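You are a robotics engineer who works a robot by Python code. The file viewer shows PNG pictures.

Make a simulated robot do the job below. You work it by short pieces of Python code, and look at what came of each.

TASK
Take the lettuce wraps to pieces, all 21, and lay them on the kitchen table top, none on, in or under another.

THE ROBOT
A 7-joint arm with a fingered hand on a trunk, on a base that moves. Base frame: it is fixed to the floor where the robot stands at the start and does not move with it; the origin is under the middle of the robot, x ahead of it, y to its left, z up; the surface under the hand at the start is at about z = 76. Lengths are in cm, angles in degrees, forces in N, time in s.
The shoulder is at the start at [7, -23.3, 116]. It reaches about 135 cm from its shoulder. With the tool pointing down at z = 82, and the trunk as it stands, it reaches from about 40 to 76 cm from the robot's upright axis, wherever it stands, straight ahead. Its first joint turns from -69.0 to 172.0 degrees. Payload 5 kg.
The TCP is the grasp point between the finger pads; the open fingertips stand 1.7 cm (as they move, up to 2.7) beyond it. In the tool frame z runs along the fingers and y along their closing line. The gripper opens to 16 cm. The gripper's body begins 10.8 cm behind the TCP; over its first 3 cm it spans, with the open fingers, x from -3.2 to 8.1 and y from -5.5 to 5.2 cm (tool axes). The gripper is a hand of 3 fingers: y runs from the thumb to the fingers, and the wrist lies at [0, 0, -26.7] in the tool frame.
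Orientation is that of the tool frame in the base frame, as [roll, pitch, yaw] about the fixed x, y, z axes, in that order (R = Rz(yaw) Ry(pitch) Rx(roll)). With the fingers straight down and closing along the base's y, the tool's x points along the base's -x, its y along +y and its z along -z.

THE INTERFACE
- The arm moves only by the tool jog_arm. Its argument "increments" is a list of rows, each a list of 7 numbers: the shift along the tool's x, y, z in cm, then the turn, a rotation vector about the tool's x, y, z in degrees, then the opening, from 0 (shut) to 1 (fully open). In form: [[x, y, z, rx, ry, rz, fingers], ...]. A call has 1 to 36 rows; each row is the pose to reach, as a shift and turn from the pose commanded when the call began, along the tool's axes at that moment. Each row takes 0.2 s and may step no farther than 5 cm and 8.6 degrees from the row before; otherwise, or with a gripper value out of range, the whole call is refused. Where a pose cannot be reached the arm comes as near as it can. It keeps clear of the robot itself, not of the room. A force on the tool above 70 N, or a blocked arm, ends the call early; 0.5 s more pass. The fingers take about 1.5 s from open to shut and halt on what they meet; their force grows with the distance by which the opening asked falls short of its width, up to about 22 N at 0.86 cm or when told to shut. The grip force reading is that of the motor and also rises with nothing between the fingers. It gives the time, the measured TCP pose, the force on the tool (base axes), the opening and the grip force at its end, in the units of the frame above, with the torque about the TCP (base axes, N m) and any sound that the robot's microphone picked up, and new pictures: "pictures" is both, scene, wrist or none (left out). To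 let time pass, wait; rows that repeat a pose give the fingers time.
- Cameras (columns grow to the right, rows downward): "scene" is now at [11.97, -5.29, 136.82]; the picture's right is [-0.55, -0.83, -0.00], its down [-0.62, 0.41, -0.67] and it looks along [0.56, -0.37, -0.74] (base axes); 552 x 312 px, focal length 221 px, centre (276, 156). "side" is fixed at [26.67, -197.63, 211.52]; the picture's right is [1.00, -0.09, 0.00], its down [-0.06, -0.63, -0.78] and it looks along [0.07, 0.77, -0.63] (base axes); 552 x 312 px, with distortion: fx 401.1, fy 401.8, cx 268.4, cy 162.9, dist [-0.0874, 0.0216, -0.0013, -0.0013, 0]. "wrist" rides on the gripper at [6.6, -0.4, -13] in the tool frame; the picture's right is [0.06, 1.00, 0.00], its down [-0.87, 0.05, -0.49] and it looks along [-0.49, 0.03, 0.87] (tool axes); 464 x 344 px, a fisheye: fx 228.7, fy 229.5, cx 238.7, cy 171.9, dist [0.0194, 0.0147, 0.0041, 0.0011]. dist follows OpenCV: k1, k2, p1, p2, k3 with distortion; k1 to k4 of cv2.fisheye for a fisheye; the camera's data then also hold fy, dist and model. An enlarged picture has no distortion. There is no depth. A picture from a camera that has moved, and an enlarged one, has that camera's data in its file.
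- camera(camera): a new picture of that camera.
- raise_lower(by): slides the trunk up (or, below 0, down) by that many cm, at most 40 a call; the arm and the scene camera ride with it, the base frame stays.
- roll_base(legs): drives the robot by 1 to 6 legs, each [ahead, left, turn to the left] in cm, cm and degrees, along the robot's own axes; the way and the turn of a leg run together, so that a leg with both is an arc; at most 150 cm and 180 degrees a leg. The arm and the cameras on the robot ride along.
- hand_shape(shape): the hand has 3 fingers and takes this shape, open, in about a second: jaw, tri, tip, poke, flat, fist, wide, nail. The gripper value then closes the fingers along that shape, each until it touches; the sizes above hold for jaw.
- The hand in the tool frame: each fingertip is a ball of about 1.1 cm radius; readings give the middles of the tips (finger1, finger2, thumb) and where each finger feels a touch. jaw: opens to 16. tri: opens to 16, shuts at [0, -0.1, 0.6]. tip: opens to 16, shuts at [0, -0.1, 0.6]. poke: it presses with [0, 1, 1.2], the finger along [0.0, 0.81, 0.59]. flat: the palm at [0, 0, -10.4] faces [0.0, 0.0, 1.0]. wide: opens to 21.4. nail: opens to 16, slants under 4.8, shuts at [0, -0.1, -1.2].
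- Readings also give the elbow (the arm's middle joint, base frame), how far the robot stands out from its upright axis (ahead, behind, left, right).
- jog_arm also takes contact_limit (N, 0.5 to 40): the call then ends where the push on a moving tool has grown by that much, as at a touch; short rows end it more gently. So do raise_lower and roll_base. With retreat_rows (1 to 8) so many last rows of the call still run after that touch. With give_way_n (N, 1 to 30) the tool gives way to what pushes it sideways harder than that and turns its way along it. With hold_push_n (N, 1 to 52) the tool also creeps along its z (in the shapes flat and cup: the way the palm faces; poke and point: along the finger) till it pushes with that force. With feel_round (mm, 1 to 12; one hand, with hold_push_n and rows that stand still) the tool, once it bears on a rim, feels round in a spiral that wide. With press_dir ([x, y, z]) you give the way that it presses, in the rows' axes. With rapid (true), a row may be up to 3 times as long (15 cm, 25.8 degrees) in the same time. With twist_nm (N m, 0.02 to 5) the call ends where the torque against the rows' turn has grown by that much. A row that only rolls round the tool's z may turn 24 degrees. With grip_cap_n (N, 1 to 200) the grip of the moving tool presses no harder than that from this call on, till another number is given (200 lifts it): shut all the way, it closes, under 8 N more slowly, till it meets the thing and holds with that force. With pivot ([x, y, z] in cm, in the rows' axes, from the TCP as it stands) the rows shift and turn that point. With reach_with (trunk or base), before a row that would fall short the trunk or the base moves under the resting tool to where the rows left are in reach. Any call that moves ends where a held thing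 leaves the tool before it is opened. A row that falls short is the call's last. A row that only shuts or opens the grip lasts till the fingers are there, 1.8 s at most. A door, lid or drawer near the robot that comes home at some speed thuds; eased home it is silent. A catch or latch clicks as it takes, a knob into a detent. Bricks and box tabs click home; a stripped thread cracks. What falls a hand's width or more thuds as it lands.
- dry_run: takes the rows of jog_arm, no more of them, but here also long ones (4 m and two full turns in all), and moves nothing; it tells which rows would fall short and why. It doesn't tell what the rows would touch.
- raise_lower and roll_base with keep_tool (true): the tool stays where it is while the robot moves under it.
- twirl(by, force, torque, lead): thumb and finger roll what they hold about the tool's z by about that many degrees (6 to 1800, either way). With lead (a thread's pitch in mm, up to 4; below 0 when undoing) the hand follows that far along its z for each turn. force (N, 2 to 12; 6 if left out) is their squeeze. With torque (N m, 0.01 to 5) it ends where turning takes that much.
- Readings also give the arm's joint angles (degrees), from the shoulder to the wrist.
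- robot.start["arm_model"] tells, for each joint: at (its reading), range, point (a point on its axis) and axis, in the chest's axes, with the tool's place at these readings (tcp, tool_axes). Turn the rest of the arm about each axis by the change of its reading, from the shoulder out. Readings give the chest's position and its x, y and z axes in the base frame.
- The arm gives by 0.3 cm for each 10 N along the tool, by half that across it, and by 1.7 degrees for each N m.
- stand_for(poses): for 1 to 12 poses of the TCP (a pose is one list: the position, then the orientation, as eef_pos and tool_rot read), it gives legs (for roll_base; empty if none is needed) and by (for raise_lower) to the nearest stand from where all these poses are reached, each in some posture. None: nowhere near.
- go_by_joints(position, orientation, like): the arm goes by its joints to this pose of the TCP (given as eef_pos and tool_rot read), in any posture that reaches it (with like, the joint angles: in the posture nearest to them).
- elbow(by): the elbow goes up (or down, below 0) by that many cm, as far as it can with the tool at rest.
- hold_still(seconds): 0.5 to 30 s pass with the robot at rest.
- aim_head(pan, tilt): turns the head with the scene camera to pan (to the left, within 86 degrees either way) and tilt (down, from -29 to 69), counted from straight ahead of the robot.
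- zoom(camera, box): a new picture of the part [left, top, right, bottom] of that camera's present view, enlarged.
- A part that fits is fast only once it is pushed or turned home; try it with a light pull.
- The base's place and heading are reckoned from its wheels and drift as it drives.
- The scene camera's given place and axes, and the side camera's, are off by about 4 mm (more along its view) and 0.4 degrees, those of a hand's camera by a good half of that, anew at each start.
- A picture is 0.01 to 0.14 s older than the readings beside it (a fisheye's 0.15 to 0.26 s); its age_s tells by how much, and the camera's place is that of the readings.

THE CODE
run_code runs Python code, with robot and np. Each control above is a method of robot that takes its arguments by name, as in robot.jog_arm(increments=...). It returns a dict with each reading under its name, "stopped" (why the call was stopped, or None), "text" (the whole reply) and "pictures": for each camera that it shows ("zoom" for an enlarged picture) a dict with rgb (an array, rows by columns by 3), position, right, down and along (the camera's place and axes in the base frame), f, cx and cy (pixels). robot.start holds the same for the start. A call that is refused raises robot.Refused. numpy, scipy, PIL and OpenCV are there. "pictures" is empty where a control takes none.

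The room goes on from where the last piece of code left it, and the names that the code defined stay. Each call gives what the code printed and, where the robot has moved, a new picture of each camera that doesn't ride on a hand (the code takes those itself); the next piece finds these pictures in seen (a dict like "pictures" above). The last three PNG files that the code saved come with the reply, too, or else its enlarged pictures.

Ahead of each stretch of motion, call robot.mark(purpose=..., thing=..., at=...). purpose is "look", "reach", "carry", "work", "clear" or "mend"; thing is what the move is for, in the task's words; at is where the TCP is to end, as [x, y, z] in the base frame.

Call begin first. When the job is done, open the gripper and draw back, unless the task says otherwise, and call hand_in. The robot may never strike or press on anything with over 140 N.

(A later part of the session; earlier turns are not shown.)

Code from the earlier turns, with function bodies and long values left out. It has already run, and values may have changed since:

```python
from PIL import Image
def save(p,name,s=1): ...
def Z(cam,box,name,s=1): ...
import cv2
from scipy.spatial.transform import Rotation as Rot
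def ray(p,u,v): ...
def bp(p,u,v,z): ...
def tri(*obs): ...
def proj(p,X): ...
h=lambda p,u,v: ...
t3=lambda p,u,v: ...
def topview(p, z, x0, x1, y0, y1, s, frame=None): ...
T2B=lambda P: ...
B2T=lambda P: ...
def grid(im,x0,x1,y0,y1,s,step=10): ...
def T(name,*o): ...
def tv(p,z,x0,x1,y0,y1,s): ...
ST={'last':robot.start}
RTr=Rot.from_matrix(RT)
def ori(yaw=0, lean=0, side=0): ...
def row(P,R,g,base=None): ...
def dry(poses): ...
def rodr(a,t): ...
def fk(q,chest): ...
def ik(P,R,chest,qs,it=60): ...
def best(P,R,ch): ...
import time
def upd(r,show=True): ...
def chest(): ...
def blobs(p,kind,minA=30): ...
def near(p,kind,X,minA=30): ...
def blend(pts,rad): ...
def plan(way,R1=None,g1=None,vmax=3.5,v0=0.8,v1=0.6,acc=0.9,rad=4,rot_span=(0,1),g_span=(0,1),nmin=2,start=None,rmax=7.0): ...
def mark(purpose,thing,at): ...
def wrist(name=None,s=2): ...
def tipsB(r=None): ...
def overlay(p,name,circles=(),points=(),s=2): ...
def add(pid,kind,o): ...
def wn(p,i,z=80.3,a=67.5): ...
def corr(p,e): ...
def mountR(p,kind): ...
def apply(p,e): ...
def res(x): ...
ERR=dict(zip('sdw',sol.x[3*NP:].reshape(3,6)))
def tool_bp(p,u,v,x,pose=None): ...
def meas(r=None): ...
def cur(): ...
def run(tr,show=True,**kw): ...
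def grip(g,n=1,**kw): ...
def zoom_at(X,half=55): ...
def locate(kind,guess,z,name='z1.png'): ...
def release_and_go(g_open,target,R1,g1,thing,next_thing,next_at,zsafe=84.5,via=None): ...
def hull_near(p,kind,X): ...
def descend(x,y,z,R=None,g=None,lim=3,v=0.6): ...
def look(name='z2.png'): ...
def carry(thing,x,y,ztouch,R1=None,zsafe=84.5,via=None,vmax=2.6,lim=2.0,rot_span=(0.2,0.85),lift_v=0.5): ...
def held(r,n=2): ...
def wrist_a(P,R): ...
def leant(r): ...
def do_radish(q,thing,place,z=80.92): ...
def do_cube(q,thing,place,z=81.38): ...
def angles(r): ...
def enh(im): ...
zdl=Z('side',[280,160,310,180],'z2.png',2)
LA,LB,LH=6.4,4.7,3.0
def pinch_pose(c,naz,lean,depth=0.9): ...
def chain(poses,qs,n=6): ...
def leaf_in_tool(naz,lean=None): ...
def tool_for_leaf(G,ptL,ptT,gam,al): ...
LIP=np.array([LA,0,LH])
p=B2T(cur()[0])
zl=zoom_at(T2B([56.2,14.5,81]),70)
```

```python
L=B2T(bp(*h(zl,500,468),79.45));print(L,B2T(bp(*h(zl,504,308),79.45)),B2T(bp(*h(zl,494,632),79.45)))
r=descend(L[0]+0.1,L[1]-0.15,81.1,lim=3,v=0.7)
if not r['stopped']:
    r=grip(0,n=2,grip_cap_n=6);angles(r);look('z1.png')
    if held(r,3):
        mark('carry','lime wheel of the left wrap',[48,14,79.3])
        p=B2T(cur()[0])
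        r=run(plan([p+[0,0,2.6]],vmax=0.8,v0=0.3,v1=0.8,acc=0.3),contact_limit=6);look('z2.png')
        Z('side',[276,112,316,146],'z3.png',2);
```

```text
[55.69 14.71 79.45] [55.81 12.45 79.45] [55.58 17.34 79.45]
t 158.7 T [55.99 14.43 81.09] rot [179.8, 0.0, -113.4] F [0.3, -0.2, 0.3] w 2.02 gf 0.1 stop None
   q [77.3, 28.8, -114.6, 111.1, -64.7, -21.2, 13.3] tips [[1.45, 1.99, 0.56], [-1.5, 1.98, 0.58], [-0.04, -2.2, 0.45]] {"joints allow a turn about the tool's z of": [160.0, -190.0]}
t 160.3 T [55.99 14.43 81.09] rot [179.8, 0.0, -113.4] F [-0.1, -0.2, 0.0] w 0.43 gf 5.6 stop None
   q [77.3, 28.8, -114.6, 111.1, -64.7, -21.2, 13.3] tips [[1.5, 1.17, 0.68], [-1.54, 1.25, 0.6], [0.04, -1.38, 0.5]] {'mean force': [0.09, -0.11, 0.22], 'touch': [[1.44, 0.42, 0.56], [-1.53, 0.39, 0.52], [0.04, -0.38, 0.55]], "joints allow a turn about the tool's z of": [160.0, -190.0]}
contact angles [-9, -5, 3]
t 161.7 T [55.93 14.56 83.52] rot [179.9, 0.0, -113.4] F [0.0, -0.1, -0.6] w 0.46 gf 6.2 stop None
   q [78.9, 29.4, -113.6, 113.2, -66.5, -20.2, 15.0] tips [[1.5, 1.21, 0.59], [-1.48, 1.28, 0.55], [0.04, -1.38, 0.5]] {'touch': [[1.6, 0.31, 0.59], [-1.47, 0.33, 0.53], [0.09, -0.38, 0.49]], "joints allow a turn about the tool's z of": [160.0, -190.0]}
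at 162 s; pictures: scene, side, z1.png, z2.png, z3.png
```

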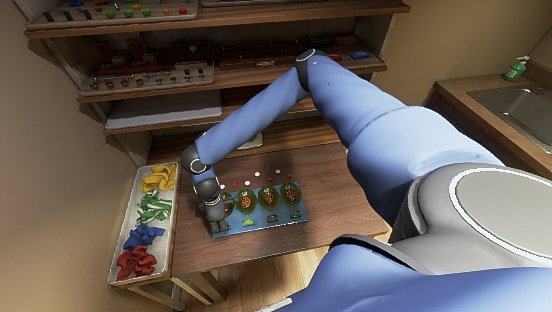

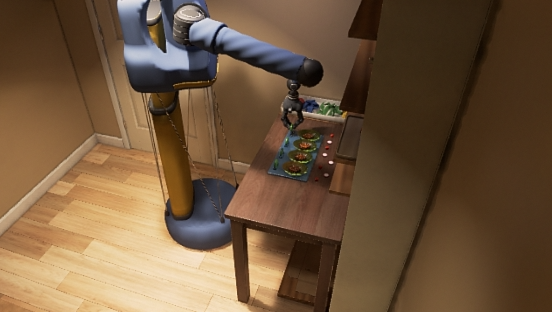

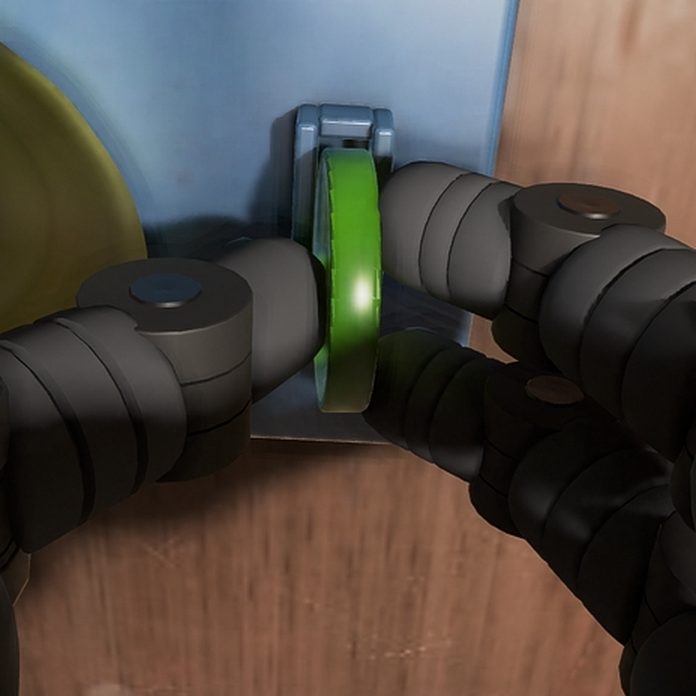

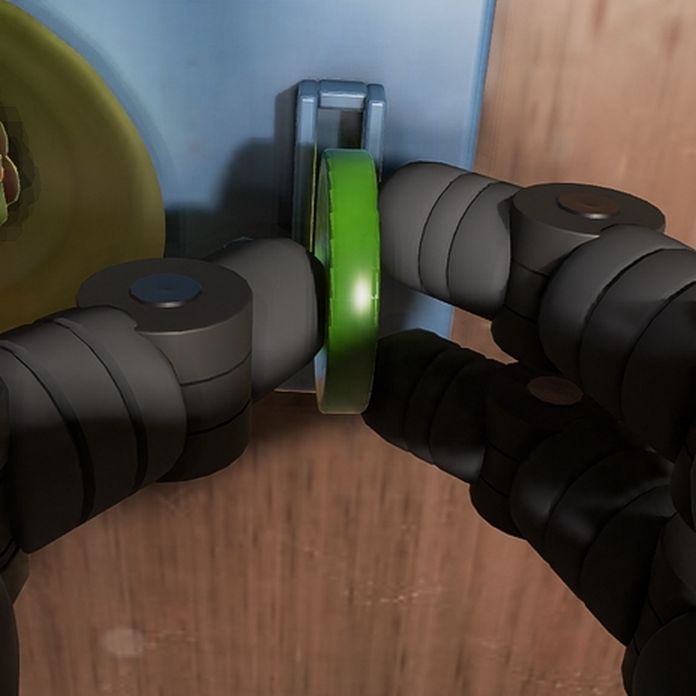

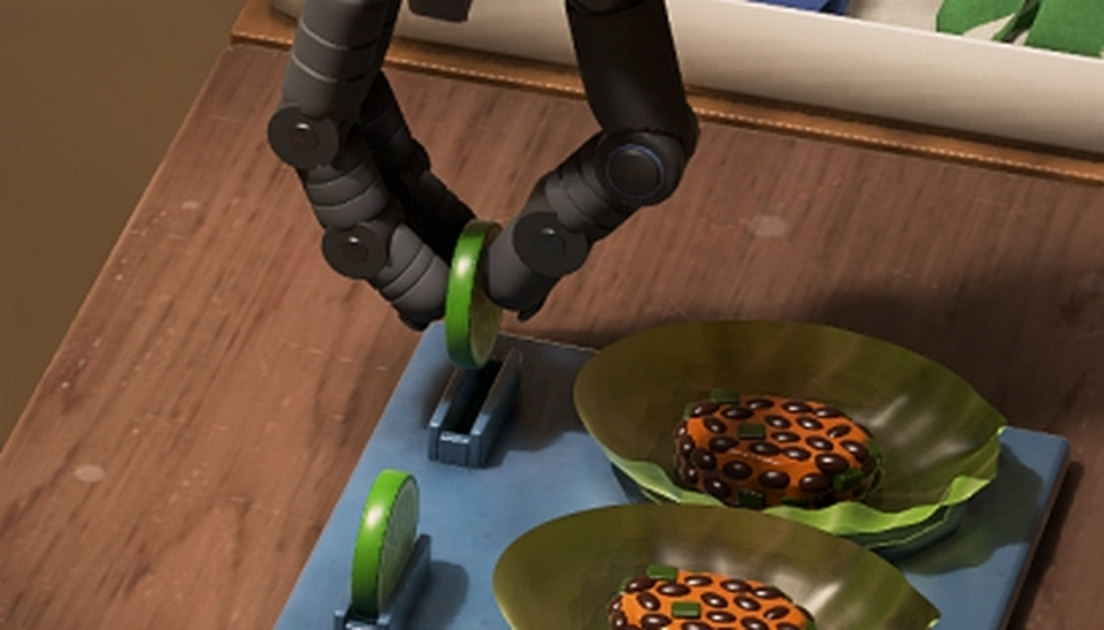

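```python
RL_=ori(0,0,42)
tr=plan([[55.9,14.5,85.5],[48,14,85.0],[48,14,80.1]],RL_,vmax=2.5,v0=0.7,v1=0.7,rad=3,rot_span=(0.05,0.8),rmax=8.3);print(len(tr))
r=run(tr)
if not r['stopped']:
    r=run(plan([[48,14,78.7]],vmax=0.25,v0=0.25,v1=0.25),contact_limit=2.0)
look('z1.png');Z('side',[272,112,312,146],'z2.png',2);Z('scene',[200,215,255,255],'z3.png',2);
```

```text
15
t 165.2 T [48.   14.05 80.07] rot [138.0, 0.0, 156.7] F [-0.3, 0.5, -0.2] w 0.47 gf 5.6 stop None
   q [48.1, 55.0, -101.6, 121.7, -11.8, -25.3, 52.0] tips [[1.5, 1.21, 0.59], [-1.48, 1.28, 0.55], [0.04, -1.38, 0.5]] {'touch': [[1.53, 0.51, 0.59], [-1.51, 0.43, 0.57], [0.02, -0.31, 0.54]], "joints allow a turn about the tool's z of": [120.0, -230.0]}
t 166.9 T [47.88 13.92 79.11] rot [137.9, 0.0, 156.8] F [0.8, -0.4, 1.4] w 0.49 gf 5.5 stop stopped in row 6: the force on the tool changed by as much as was asked; the commanded pose now lies on the row's line, as far along as the tool got
   q [47.3, 54.8, -101.6, 120.8, -11.1, -24.9, 51.2] tips [[1.5, 1.21, 0.59], [-1.48, 1.28, 0.55], [-0.06, -1.49, 0.45]] {'touch': [[1.51, 0.25, 0.56], [-1.51, 0.39, 0.43], [-0.03, -0.42, 0.51]], "joints allow a turn about the tool's z of": [120.0, -230.0], 'stopped in row 6': "the force on the tool changed by as much as was asked; the commanded pose now lies on the row's line, as far along as the tool got"}
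at 167 s; pictures: scene, side, z1.png, z2.png, z3.png
```

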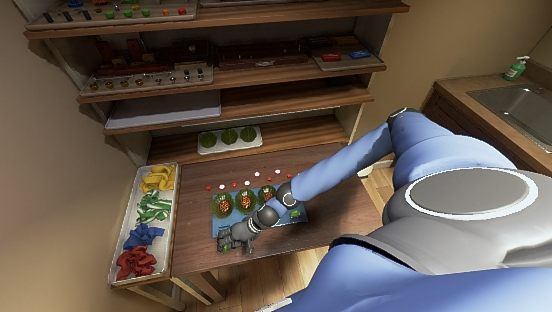

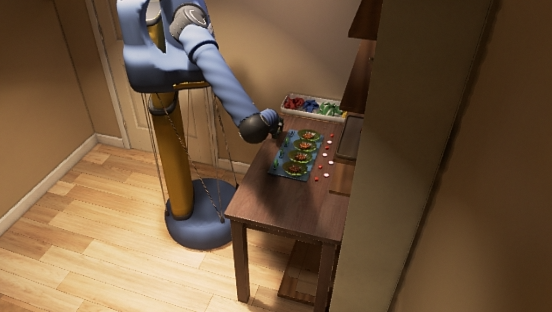

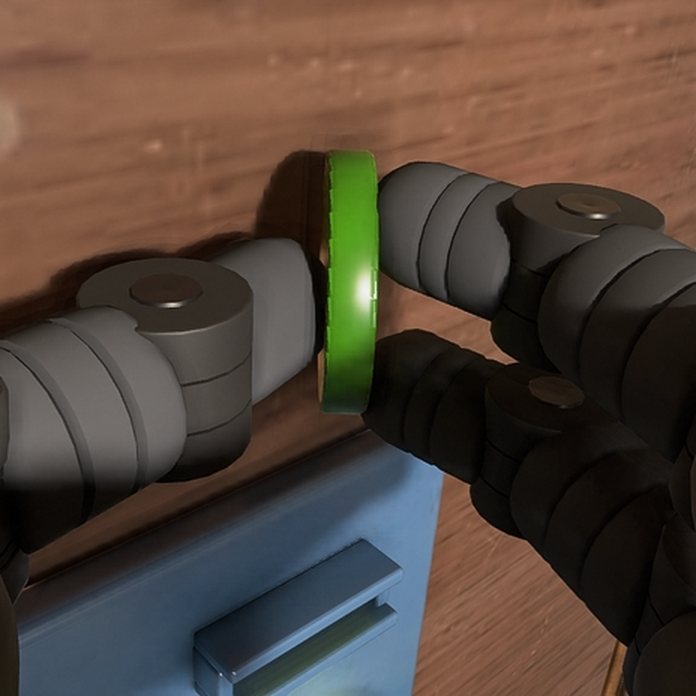

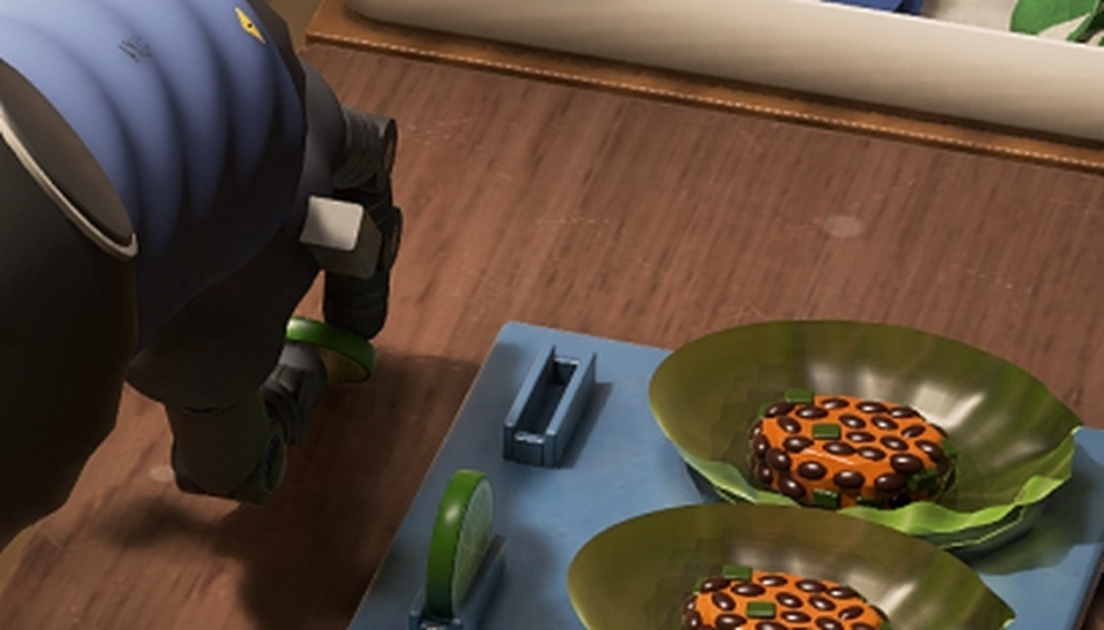

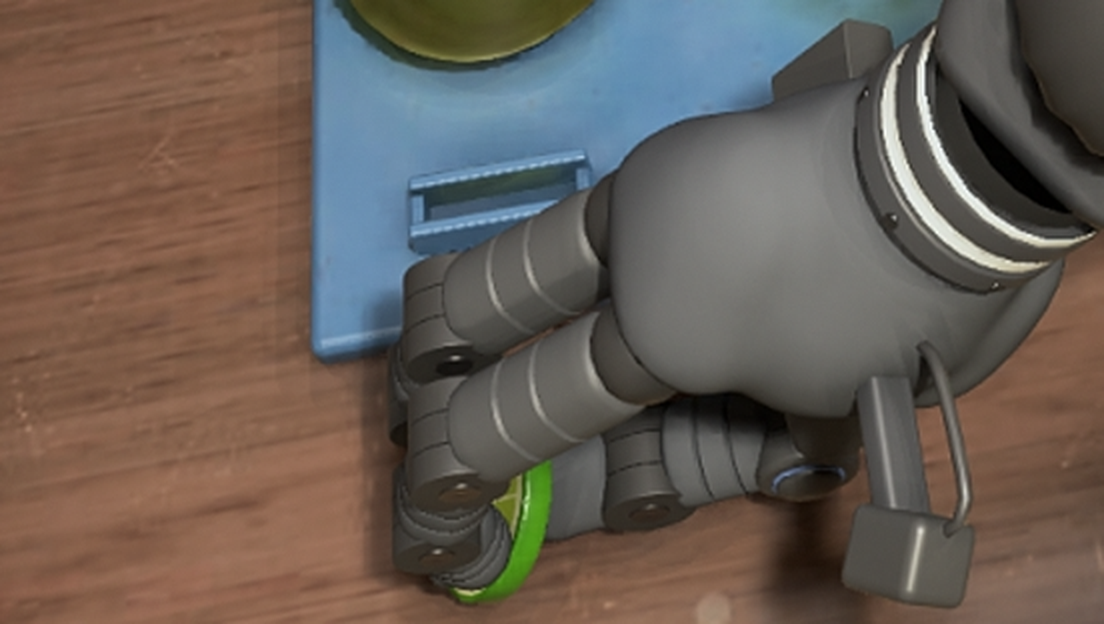

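```python
LN=['lime wheel of the left wrap','lime wheel of the third wrap from the right','lime wheel of the second wrap from the right','lime wheel of the right wrap']
LBs=[14.55,4.2,-6.15,-16.5]
def lime_release(i):
    P0,R0=cur();p=B2T(P0);mark('clear',LN[i],p+[0,-3.5,1.5])
    tr=[(T2B(p+d),R0,g) for d,g in (([0,0,0.1],0.09),([0,-0.15,0.25],0.125),([0,-0.5,0.35],0.125),([0,-1.0,0.4],0.125),([0,-1.6,0.4],0.125),([0,-2.3,0.5],0.125),([0,-3.0,0.9],0.125))]
    return tr,p+[0,-3.0,0.9]
tr,e=lime_release(0)
r=run(tr+[(T2B(e+[0,-0.5,0.8]),tr[-1][1],0.125)])
wrist('z1.png');Z('scene',[200,215,255,255],'z3.png',2);
```

```text
t 169.7 T [47.87 10.5  80.9 ] rot [138.1, 0.0, 156.7] F [-1.2, -0.4, -0.4] w 2.09 gf 0.1 stop None
   q [47.1, 59.0, -101.2, 123.5, -11.4, -23.6, 50.2] tips [[1.46, 1.99, 0.59], [-1.48, 2.0, 0.61], [-0.02, -2.24, 0.41]] {"joints allow a turn about the tool's z of": [120.0, -230.0]}
at 170 s; pictures: scene, side, z1.png, z3.png
```

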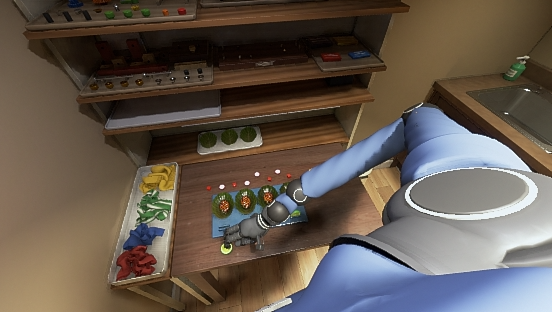

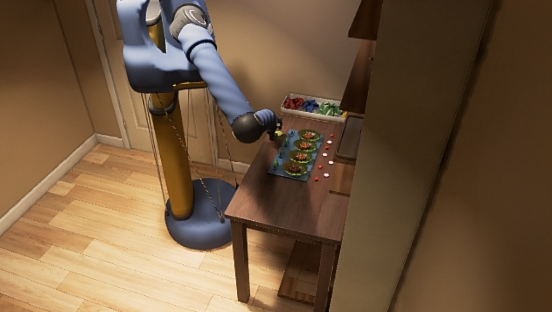

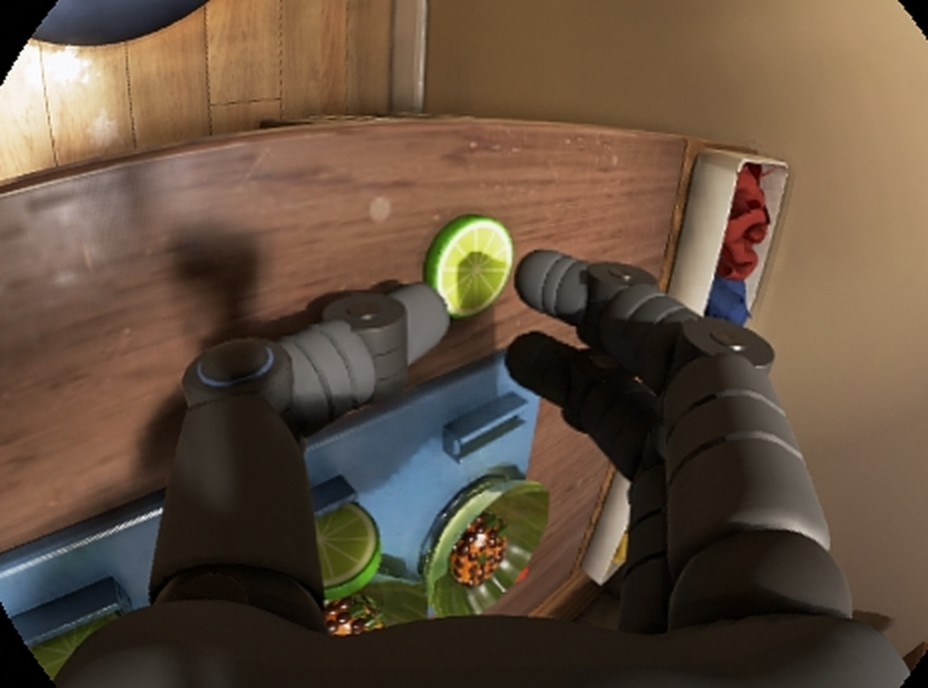

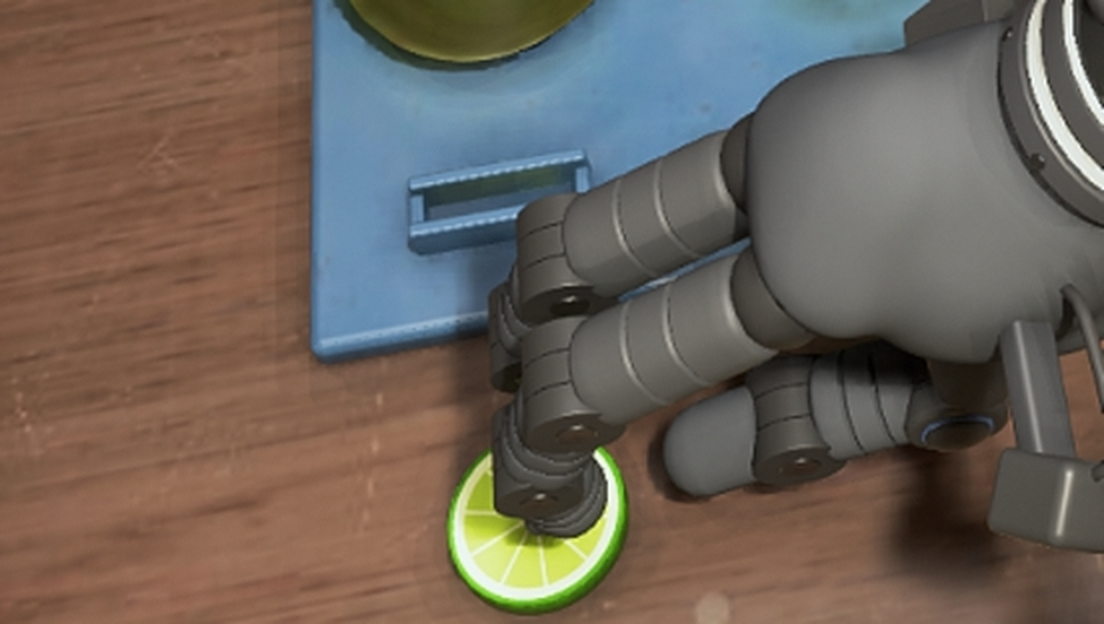

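```python
def locate_lime(b0,name='z1.png'):
    X=T2B([55.9,b0,80]);p=zoom_at(X,70)
    im=np.asarray(p['rgb']).astype(int);R_,G_,B_=im[...,0],im[...,1],im[...,2]
    m=((G_-B_>0.45*G_)&(G_>R_*1.05)&(G_>30)).astype(np.uint8)
    band=np.zeros_like(m);poly=proj(p,T2B([[57.2,b0-3.3,79.4],[54.6,b0-3.3,79.4],[54.6,b0+3.8,79.4],[57.2,b0+3.8,79.4]]))
    cv2.fillPoly(band,[poly.astype(np.int32)],1);m=cv2.morphologyEx(m*band,cv2.MORPH_OPEN,np.ones((7,7),np.uint8))
    hl=cv2.convexHull(np.argwhere(m)[:,::-1].astype(np.int32));M=cv2.moments(hl)
    Y=B2T(bp(p,M['m10']/M['m00'],M['m01']/M['m00'],79.45))
    im=np.asarray(p['rgb']).astype(np.uint8).copy();cv2.polylines(im,[hl],True,(0,255,255),1);Image.fromarray(im).resize((696,696)).save(name);print('lime',Y);return Y
def do_lime(i,bplace,pre=None):
    # pre: rows of the release that flow into this reach
    mark('reach',LN[i],[55.9,LBs[i],81.1])
    p=B2T(cur()[0])
    r=run(plan([[p[0],p[1]-1.5,86.2],[55.9,LBs[i],85.6],[55.9,LBs[i],84.6]],ori(90),0.125,vmax=2.5,v0=0.9,rad=3,rot_span=(0.12,0.9),rmax=8.3))
    if r['stopped'] or leant(r): return None
    time.sleep(0.4);L=locate_lime(LBs[i])
    if abs(L[0]-55.8)>0.6 or abs(L[1]-LBs[i])>0.8: print('!!! off');return None
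    r=descend(0.5*(L[0]+0.1)+0.5*55.9,0.5*(L[1]-0.1)+0.5*LBs[i],81.1,lim=3,v=0.7)
    if r['stopped']: return None
    r=grip(0,n=2,grip_cap_n=6);look('z2.png')
    if not held(r,3): print('!!! grip');return None
    mark('carry',LN[i],[48,bplace,79.2]);p=B2T(cur()[0])
    up=plan([p+[0,0,2.4]],vmax=0.8,v0=0.3,v1=0.8,acc=0.3)
    tr=up+plan([[p[0],p[1],85.7],[48,bplace,85.2],[48,bplace,79.9]],RL_,vmax=2.5,v0=0.8,v1=0.7,rad=3,rot_span=(0.08,0.8),rmax=8.3,start=up[-1])
    r=run(tr)
    if r['stopped'] or leant(r): return None
    r=run(plan([[48,bplace,78.6]],vmax=0.25,v0=0.25,v1=0.25),contact_limit=2.0)
    if not r['stopped']: return None
    tr,e=lime_release(i)
    r=run(tr+[(T2B(e+[0,-0.5,0.8]),tr[-1][1],0.125)]);wrist('z3.png');return r
for i,bb in ((1,6),(2,-2),(3,-10)): print(dry([([55.9,LBs[i],85],ori(90)),([48,bb,85],RL_),([48,bb-3.5,80],RL_)]).split('\n')[0])
r=do_lime(1,6)
```

```text
every row is in reach
every row is in reach
every row is in reach
t 173.0 T [55.91  4.17 84.81] rot [-179.9, 0.1, -113.2] F [-0.1, -0.1, 0.3] w 2.1 gf 0.0 stop None
   q [76.9, 41.3, -111.9, 120.8, -67.9, -24.2, 9.8] tips [[1.46, 1.99, 0.59], [-1.48, 2.0, 0.61], [-0.02, -2.24, 0.41]] {"joints allow a turn about the tool's z of": [160.0, -190.0]}
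lime [56.01  4.09 79.45]
t 174.9 T [55.99  4.31 81.08] rot [-179.9, 0.1, -113.2] F [-0.9, 0.3, 1.3] w 2.1 gf 0.1 stop None
   q [75.0, 40.5, -113.4, 118.0, -65.0, -25.7, 7.4] tips [[1.46, 1.99, 0.59], [-1.48, 2.0, 0.61], [-0.02, -2.24, 0.41]] {"joints allow a turn about the tool's z of": [170.0, -180.0]}
t 176.3 T [56.06  4.28 81.13] rot [180.0, 0.2, -113.2] F [0.2, -0.1, -0.9] w 0.43 gf 5.8 stop None
   q [75.0, 40.6, -113.4, 117.9, -64.9, -25.6, 7.2] tips [[1.54, 1.2, 0.68], [-1.47, 1.38, 0.59], [-0.04, -1.23, 0.46]] {'mean force': [-0.05, -0.01, 0.16], 'touch': [[1.52, 0.51, 0.58], [-1.67, 0.49, 0.65], [0.0, -0.22, 0.46]], "joints allow a turn about the tool's z of": [170.0, -180.0]}
t 180.5 T [48.18  5.84 79.82] rot [138.3, 0.1, 156.6] F [-0.1, -1.2, 0.1] w 0.44 gf 5.7 stop None
   q [46.0, 63.2, -102.5, 123.4, -9.1, -20.2, 46.9] tips [[1.55, 1.17, 0.64], [-1.47, 1.38, 0.59], [-0.04, -1.23, 0.46]] {'touch': [[1.53, 0.43, 0.57], [-1.6, 0.54, 0.6], [0.06, -0.28, 0.44]], "joints allow a turn about the tool's z of": [120.0, -220.0]}
t 182.2 T [48.03  6.05 78.99] rot [138.3, 0.1, 156.6] F [0.0, -0.5, 0.1] w 0.49 gf 6.4 stop stopped in row 6: the force on the tool changed by as much as was asked; the commanded pose now lies on the row's line, as far along as the tool got
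   q [46.1, 62.6, -103.4, 122.6, -8.0, -20.1, 46.5] tips [[1.55, 1.17, 0.64], [-1.47, 1.38, 0.59], [-0.04, -1.23, 0.46]] {'touch': [[1.41, 0.43, 0.57], [-1.57, 0.46, 0.65], [-0.04, -0.31, 0.48]], "joints allow a turn about the tool's z of": [130.0, -220.0], 'stopped in row 6': "the force on the tool changed by as much as was asked; the commanded pose now lies on the row's line, as far along as the tool got"}
t 184.8 T [47.99  2.57 80.99] rot [138.3, 0.1, 156.6] F [0.5, -0.2, -0.2] w 2.01 gf 0.1 stop None
   q [46.0, 67.1, -103.0, 124.9, -8.6, -18.2, 45.5] tips [[1.42, 1.98, 0.65], [-1.51, 1.93, 0.5], [0.0, -2.17, 0.48]] {"joints allow a turn about the tool's z of": [130.0, -220.0]}
at 185 s; pictures: scene, side, z1.png, z2.png, z3.png
```

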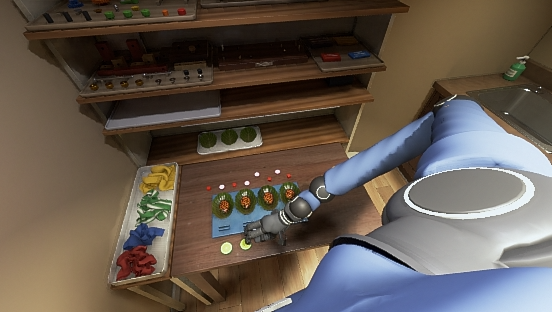

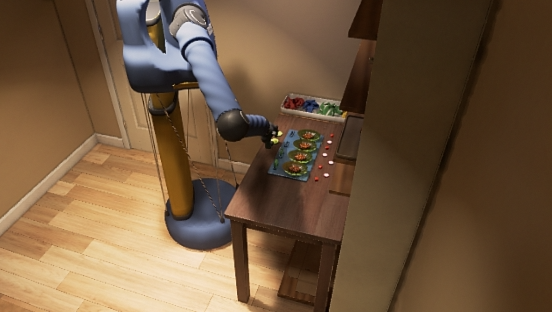

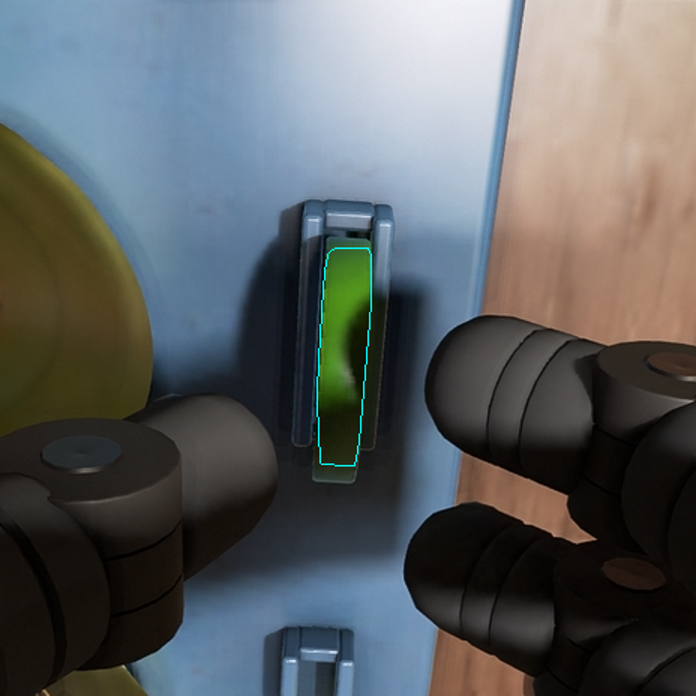

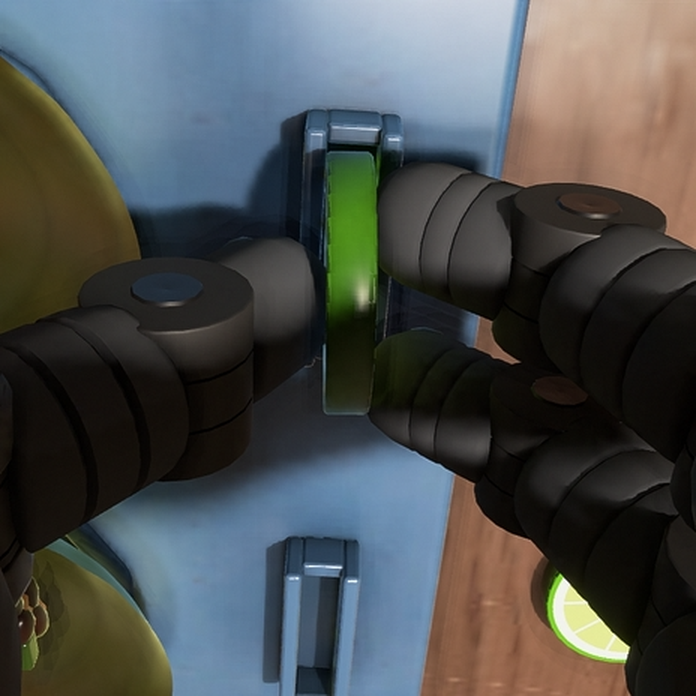

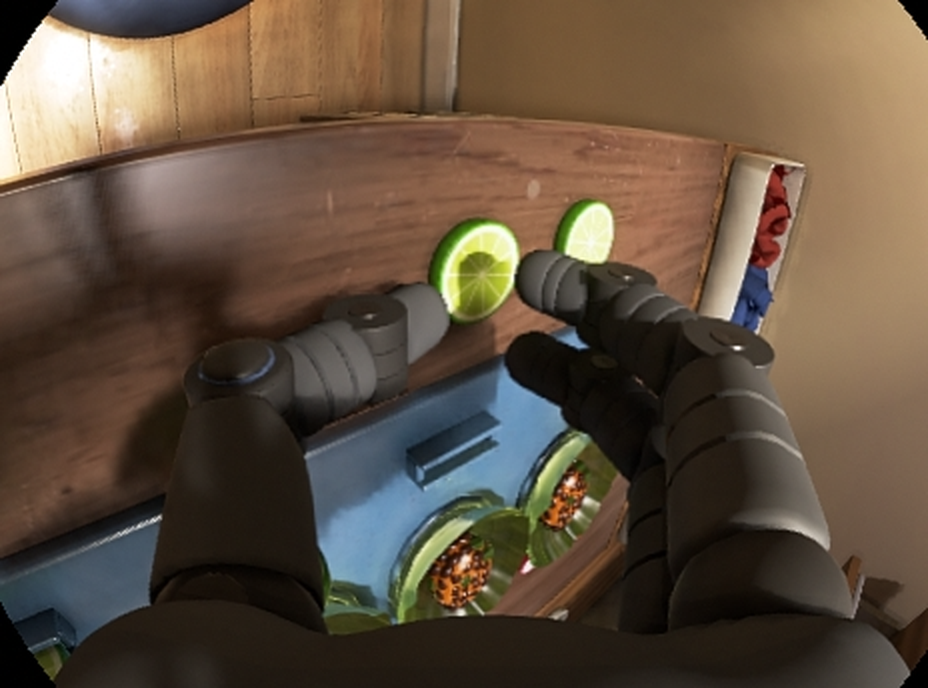

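```python
r=do_lime(2,-2)
if r: r=do_lime(3,-10)
```

```text
t 188.1 T [55.82 -6.25 84.44] rot [179.8, 0.3, -113.3] F [0.2, 0.3, 1.1] w 1.99 gf 0.0 stop None
   q [72.4, 54.3, -108.2, 125.2, -68.1, -26.9, 0.6] tips [[1.47, 2.14, 0.69], [-1.51, 1.93, 0.5], [0.0, -2.17, 0.48]] {"joints allow a turn about the tool's z of": [170.0, -170.0]}
lime [56.   -6.66 79.45]
t 189.9 T [56.1  -6.52 81.11] rot [179.8, 0.1, -113.4] F [0.0, -0.7, -0.2] w 1.99 gf 0.0 stop None
   q [69.8, 53.7, -109.2, 121.9, -64.6, -28.5, -2.9] tips [[1.47, 2.14, 0.69], [-1.51, 1.93, 0.5], [0.0, -2.17, 0.48]] {"joints allow a turn about the tool's z of": [170.0, -170.0]}
t 191.1 T [56.13 -6.51 81.12] rot [179.8, 0.2, -113.4] F [0.3, -0.2, 0.3] w 0.42 gf 6.8 stop None
   q [69.8, 53.8, -109.2, 121.9, -64.6, -28.5, -2.9] tips [[1.53, 1.31, 0.74], [-1.45, 1.43, 0.57], [0.04, -1.33, 0.53]] {'mean force': [-0.17, -0.1, 0.31], 'touch': [[1.54, 0.41, 0.63], [-1.47, 0.45, 0.57], [-0.02, -0.21, 0.51]], "joints allow a turn about the tool's z of": [170.0, -170.0]}
t 195.2 T [47.94 -1.89 79.93] rot [138.0, 0.0, 156.8] F [-0.2, 0.6, 0.2] w 0.33 gf 6.2 stop None
   q [45.1, 70.9, -104.6, 124.0, -6.4, -13.6, 42.3] tips [[1.46, 1.28, 0.63], [-1.51, 1.3, 0.62], [0.04, -1.33, 0.53]] {'touch': [[1.48, 0.39, 0.58], [-1.53, 0.54, 0.55], [0.01, -0.32, 0.57]], "joints allow a turn about the tool's z of": [130.0, -210.0]}
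t 196.9 T [48.04 -1.99 79.08] rot [138.1, 0.0, 156.8] F [-0.5, -0.3, 0.0] w 0.39 gf 6.2 stop stopped in row 6: the force on the tool changed by as much as was asked; the commanded pose now lies on the row's line, as far along as the tool got
   q [44.4, 70.5, -104.5, 123.1, -5.9, -13.4, 41.8] tips [[1.46, 1.2, 0.71], [-1.49, 1.33, 0.59], [0.04, -1.33, 0.53]] {'touch': [[1.44, 0.33, 0.69], [-1.54, 0.36, 0.64], [0.02, -0.39, 0.46]], "joints allow a turn about the tool's z of": [130.0, -210.0], 'stopped in row 6': "the force on the tool changed by as much as was asked; the commanded pose now lies on the row's line, as far along as the tool got"}
t 199.6 T [48.   -5.52 80.68] rot [138.1, 0.0, 156.8] F [-0.3, 0.0, 0.5] w 2.13 gf 0.1 stop None
   q [44.2, 75.0, -104.0, 124.7, -6.5, -10.7, 40.6] tips [[1.54, 2.11, 0.61], [-1.53, 1.99, 0.6], [-0.06, -2.18, 0.51]] {"joints allow a turn about the tool's z of": [130.0, -210.0]}
t 203.0 T [ 56.03 -16.77  84.27] rot [-180.0, 0.3, -113.4] F [-0.6, -0.4, -0.5] w 2.13 gf 0.1 stop None
   q [66.3, 67.4, -103.3, 126.7, -65.6, -27.9, -12.2] tips [[1.5, 1.97, 0.64], [-1.53, 1.99, 0.6], [-0.06, -2.18, 0.51]] {"joints allow a turn about the tool's z of": [180.0, -160.0]}
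lime [ 55.94 -16.77  79.45]
t 204.9 T [ 56.05 -16.64  81.15] rot [-180.0, 0.3, -113.4] F [0.7, 0.3, 0.6] w 2.13 gf 0.0 stop None
   q [64.2, 66.1, -104.9, 123.8, -61.7, -29.5, -15.0] tips [[1.5, 1.97, 0.64], [-1.53, 1.99, 0.6], [-0.06, -2.18, 0.51]] {"joints allow a turn about the tool's z of": [190.0, -160.0]}
t 206.3 T [ 55.99 -16.6   81.05] rot [-180.0, 0.3, -113.5] F [0.8, -0.2, -0.3] w 0.4 gf 6.2 stop None
   q [64.2, 66.2, -104.9, 123.8, -61.6, -29.5, -15.0] tips [[1.53, 1.19, 0.6], [-1.52, 1.16, 0.63], [-0.02, -1.41, 0.55]] {'mean force': [-0.35, -0.07, 0.12], 'touch': [[1.53, 0.26, 0.57], [-1.54, 0.44, 0.61], [0.0, -0.38, 0.49]], "joints allow a turn about the tool's z of": [190.0, -160.0]}
t 210.9 T [ 48.09 -10.24  79.89] rot [138.1, -0.2, 156.7] F [0.0, 0.0, -1.4] w 0.42 gf 5.9 stop None
   q [43.4, 78.2, -105.6, 123.0, -4.9, -6.3, 38.4] tips [[1.53, 1.19, 0.6], [-1.52, 1.16, 0.63], [-0.02, -1.41, 0.55]] {'touch': [[1.49, 0.34, 0.59], [-1.53, 0.38, 0.55], [-0.05, -0.36, 0.57]], "joints allow a turn about the tool's z of": [130.0, -210.0]}
t 212.6 T [ 47.95 -10.01  79.01] rot [138.1, -0.2, 156.7] F [1.1, -0.3, 0.4] w 0.43 gf 5.5 stop stopped in row 6: the force on the tool changed by as much as was asked; the commanded pose now lies on the row's line, as far along as the tool got
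   q [42.6, 77.5, -105.6, 122.2, -4.2, -6.3, 38.0] tips [[1.49, 1.09, 0.58], [-1.52, 1.16, 0.63], [-0.02, -1.41, 0.55]] {'touch': [[1.54, 0.31, 0.61], [-1.51, 0.4, 0.57], [0.03, -0.4, 0.47]], "joints allow a turn about the tool's z of": [130.0, -210.0], 'stopped in row 6': "the force on the tool changed by as much as was asked; the commanded pose now lies on the row's line, as far along as the tool got"}
t 215.3 T [ 47.86 -13.51  80.54] rot [138.1, -0.2, 156.7] F [0.4, -0.1, 0.0] w 1.78 gf 0.0 stop None
   q [42.2, 81.6, -105.1, 123.1, -4.9, -3.2, 36.8] tips [[1.51, 1.99, 0.66], [-1.52, 2.05, 0.68], [0.0, -2.17, 0.54]] {"joints allow a turn about the tool's z of": [130.0, -210.0]}
at 215 s; pictures: scene, side, z1.png, z2.png, z3.png
```

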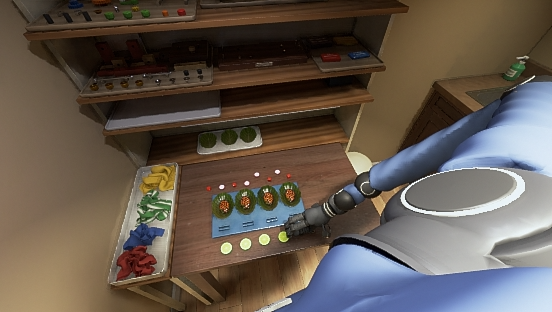

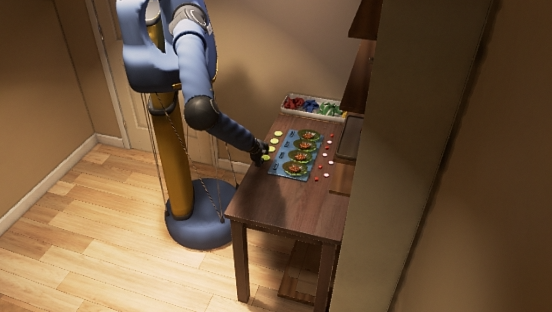

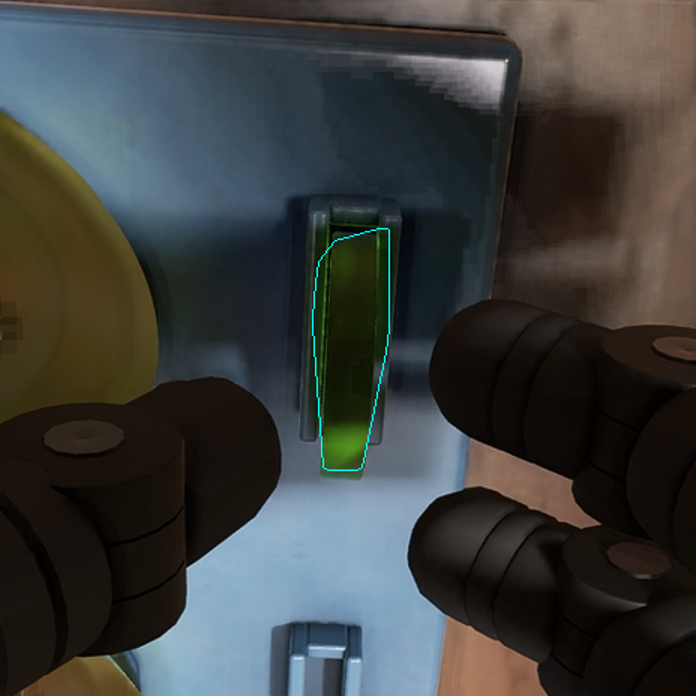

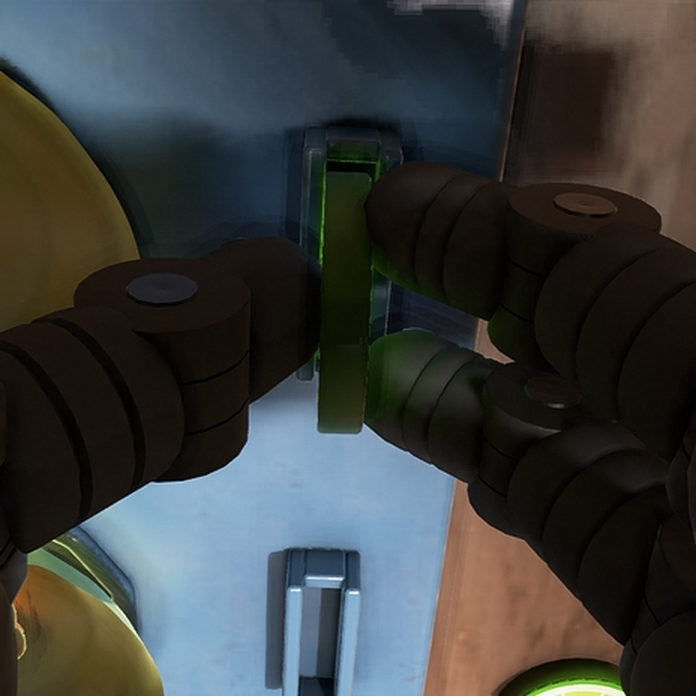

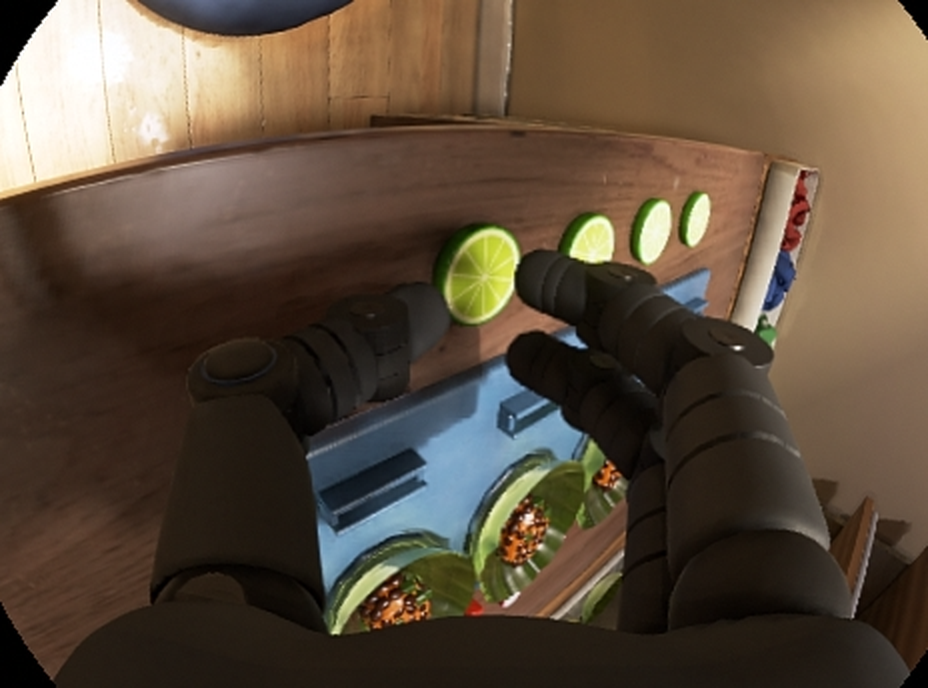

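```python
NAZ=-140;LEAN=26
LC=[[66.1,14.4,77.05],[66.2,4.15,77.05],[66.2,-6.15,77.05],[66.2,-16.5,77.05]]
WN=['left wrap','third wrap from the right','second wrap from the right','right wrap']
def wall_dir(naz):
    wa=np.radians(pinch_pose([0,0,0],naz,0)[2]);n=np.radians(naz);return np.array([np.sin(wa)*np.cos(n),np.sin(wa)*np.sin(n),np.cos(wa)])
Pg,Rg,wa=pinch_pose(LC[3],NAZ,LEAN,0.85);Ppre=Pg+wall_dir(NAZ)*3.6;print(Pg,Ppre,wa)
print(dry([([47.9,-15,85],RL_),(Ppre,Rg),(Pg,Rg)]))
mark('reach','lettuce leaf of the right wrap',Pg)
p=B2T(cur()[0])
r=run(plan([[p[0],p[1]-1.5,85.3],[Ppre[0]-1.5,Ppre[1]-1.2,85.0],Ppre],Rg,0.10,vmax=2.5,v0=0.9,rad=3,rot_span=(0.12,0.9)))
time.sleep(0.4)
def rim_pts(c,RL=None,A=LA,B=LB,H=LH,n=60):
    t=np.linspace(0,2*np.pi,n);P=np.stack([A*np.cos(t),B*np.sin(t),np.full(n,H)],1)
    return np.array(c)+(P if RL is None else RL.apply(P))
def draw_rim(p,pts,name,s=2):
    overlay(p,name,[(X,1.05) for X in tipsB()],s=s);im=np.array(Image.open(name))
    cv2.polylines(im,[np.round(proj(p,T2B(pts))*s+(s-1)/2).astype(np.int32)],False,(255,0,255),1);Image.fromarray(im).save(name)
Wp=wrist();draw_rim(Wp,rim_pts(LC[3]),'z1.png',3)
draw_rim(robot.zoom(camera='scene',box=[262,172,312,222])['pictures']['zoom'],rim_pts(np.array(LC[3])+[0.9,0.1,0.1]),'z2.png')
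```

```text
[ 61.04 -18.91  79.85] [ 59.43 -20.26  82.78] 35.74806004985003
every row is in reach
fingertips at the last pose, as now bent (base frame): [[50.2, -39.4, 80.1], [51.1, -42.3, 80.1], [46.9, -42.0, 78.4]]
t 218.1 T [ 59.47 -20.31  82.81] rot [153.8, -0.1, 106.6] F [0.2, -0.4, 0.1] w 1.46 gf 0.1 stop None
   q [44.4, 83.1, -97.7, 128.1, -14.2, -36.7, 85.8] tips [[1.56, 1.91, 0.57], [-1.56, 1.92, 0.58], [0.0, -1.98, 0.5]] {"joints allow a turn about the tool's z of": [80.0, -250.0]}
at 218 s; pictures: scene, side, z1.png, z2.png
```

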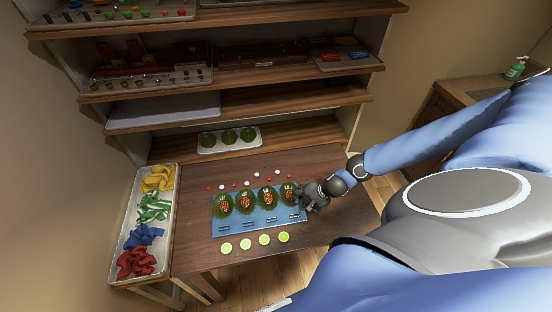

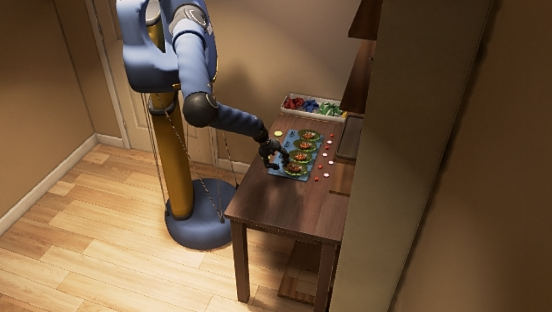

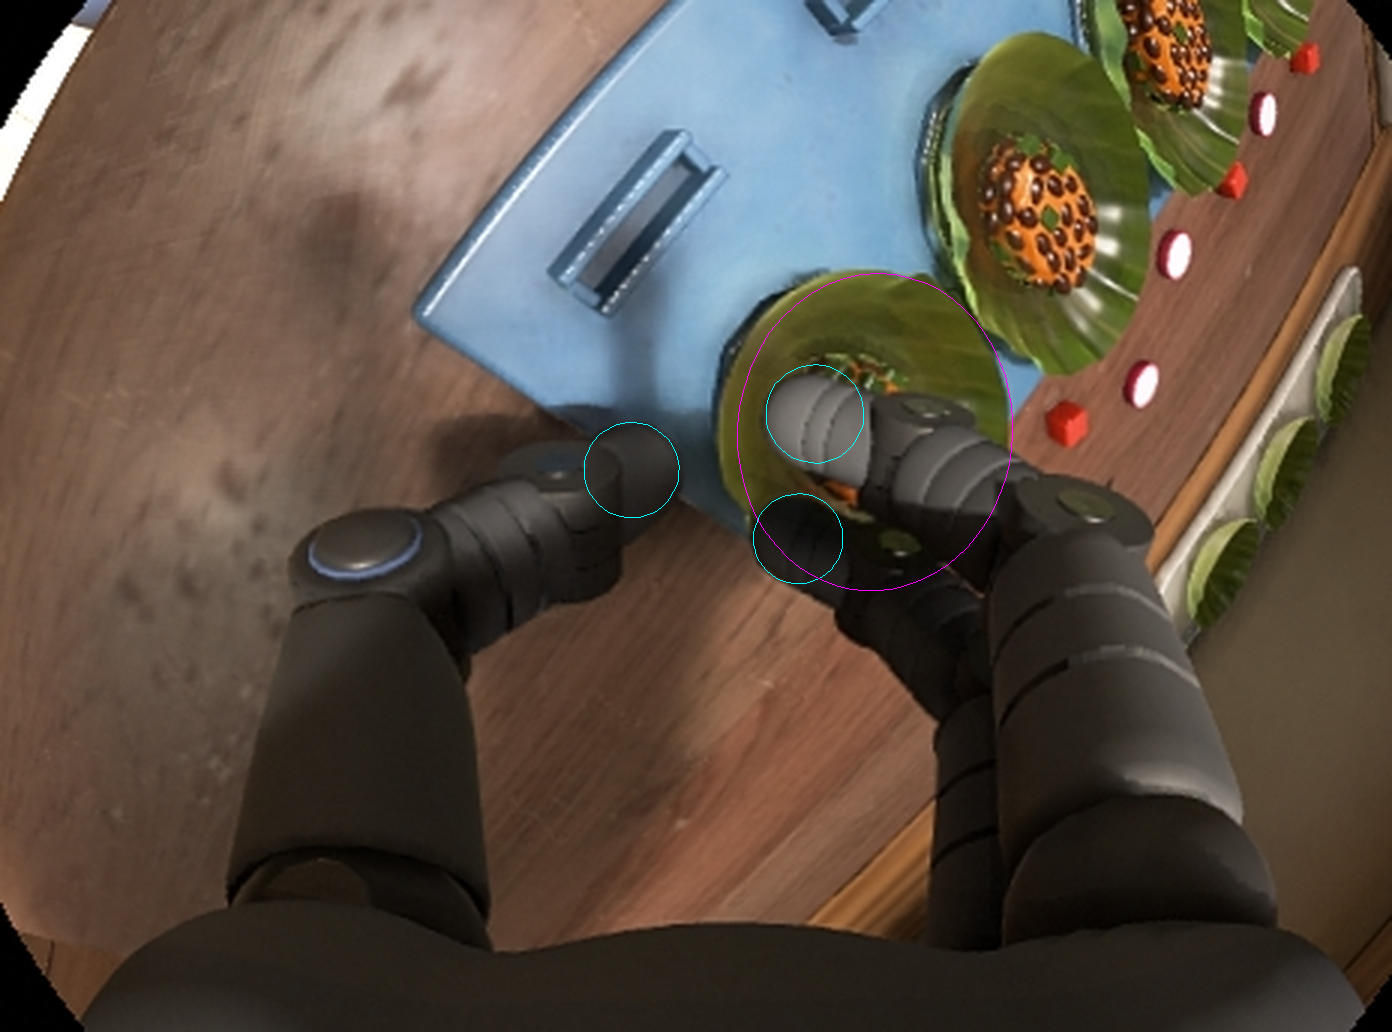

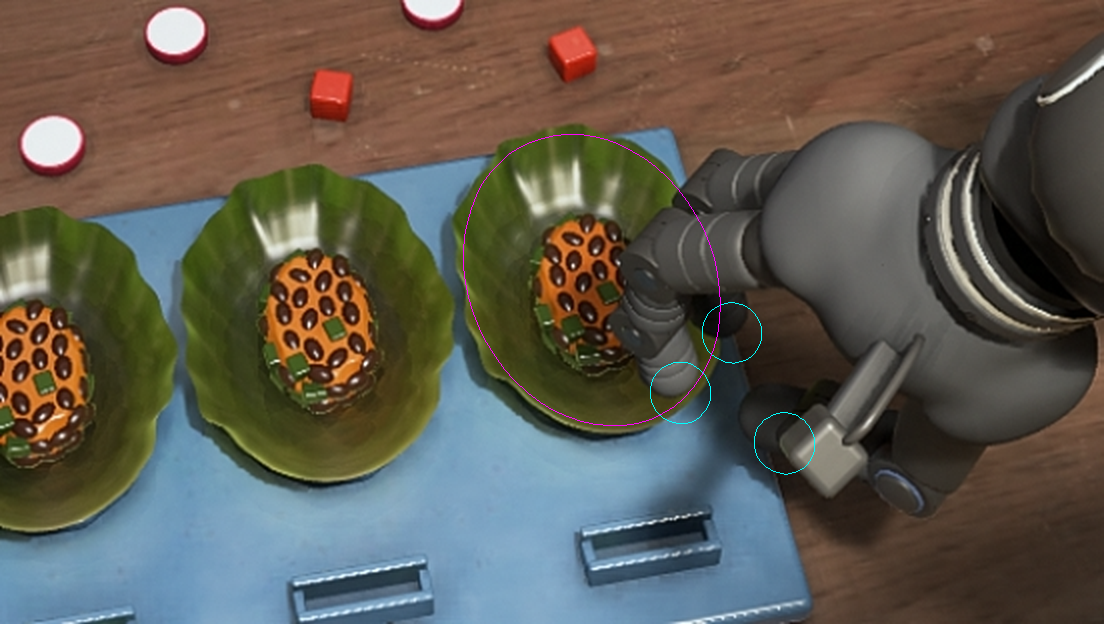

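```python
for u,v in [(720,440),(726,370),(755,315),(810,280),(870,269),(940,280),(730,490)]: print(B2T(bp(*t3(Wp,u,v),80.05)))
nv=np.array([np.cos(np.radians(NAZ)),np.sin(np.radians(NAZ)),0])
Pg2=Pg+0.3*nv
r=run(plan([Pg2+wall_dir(NAZ)*2.4,Pg2],vmax=0.6,v0=0.6,v1=0.35,rad=1),contact_limit=2.5)
look('z1.png');Z('side',[270,150,310,180],'z2.png',2);
```

```text
[ 60.69 -19.63  80.05]
[ 59.51 -18.18  80.05]
[ 59.17 -16.69  80.05]
[ 59.76 -15.06  80.05]
[ 60.99 -13.6   80.05]
[ 63.15 -12.08  80.05]
[ 61.97 -20.52  80.05]
t 219.9 T [ 60.75 -18.95  79.91] rot [153.9, -0.1, 106.6] F [0.2, 0.1, 0.2] w 1.45 gf 0.0 stop None
   q [45.3, 79.5, -99.8, 124.5, -12.6, -36.6, 85.5] tips [[1.56, 1.91, 0.57], [-1.56, 1.92, 0.58], [0.0, -1.98, 0.5]] {"joints allow a turn about the tool's z of": [80.0, -260.0]}
at 220 s; pictures: scene, side, z1.png, z2.png
```

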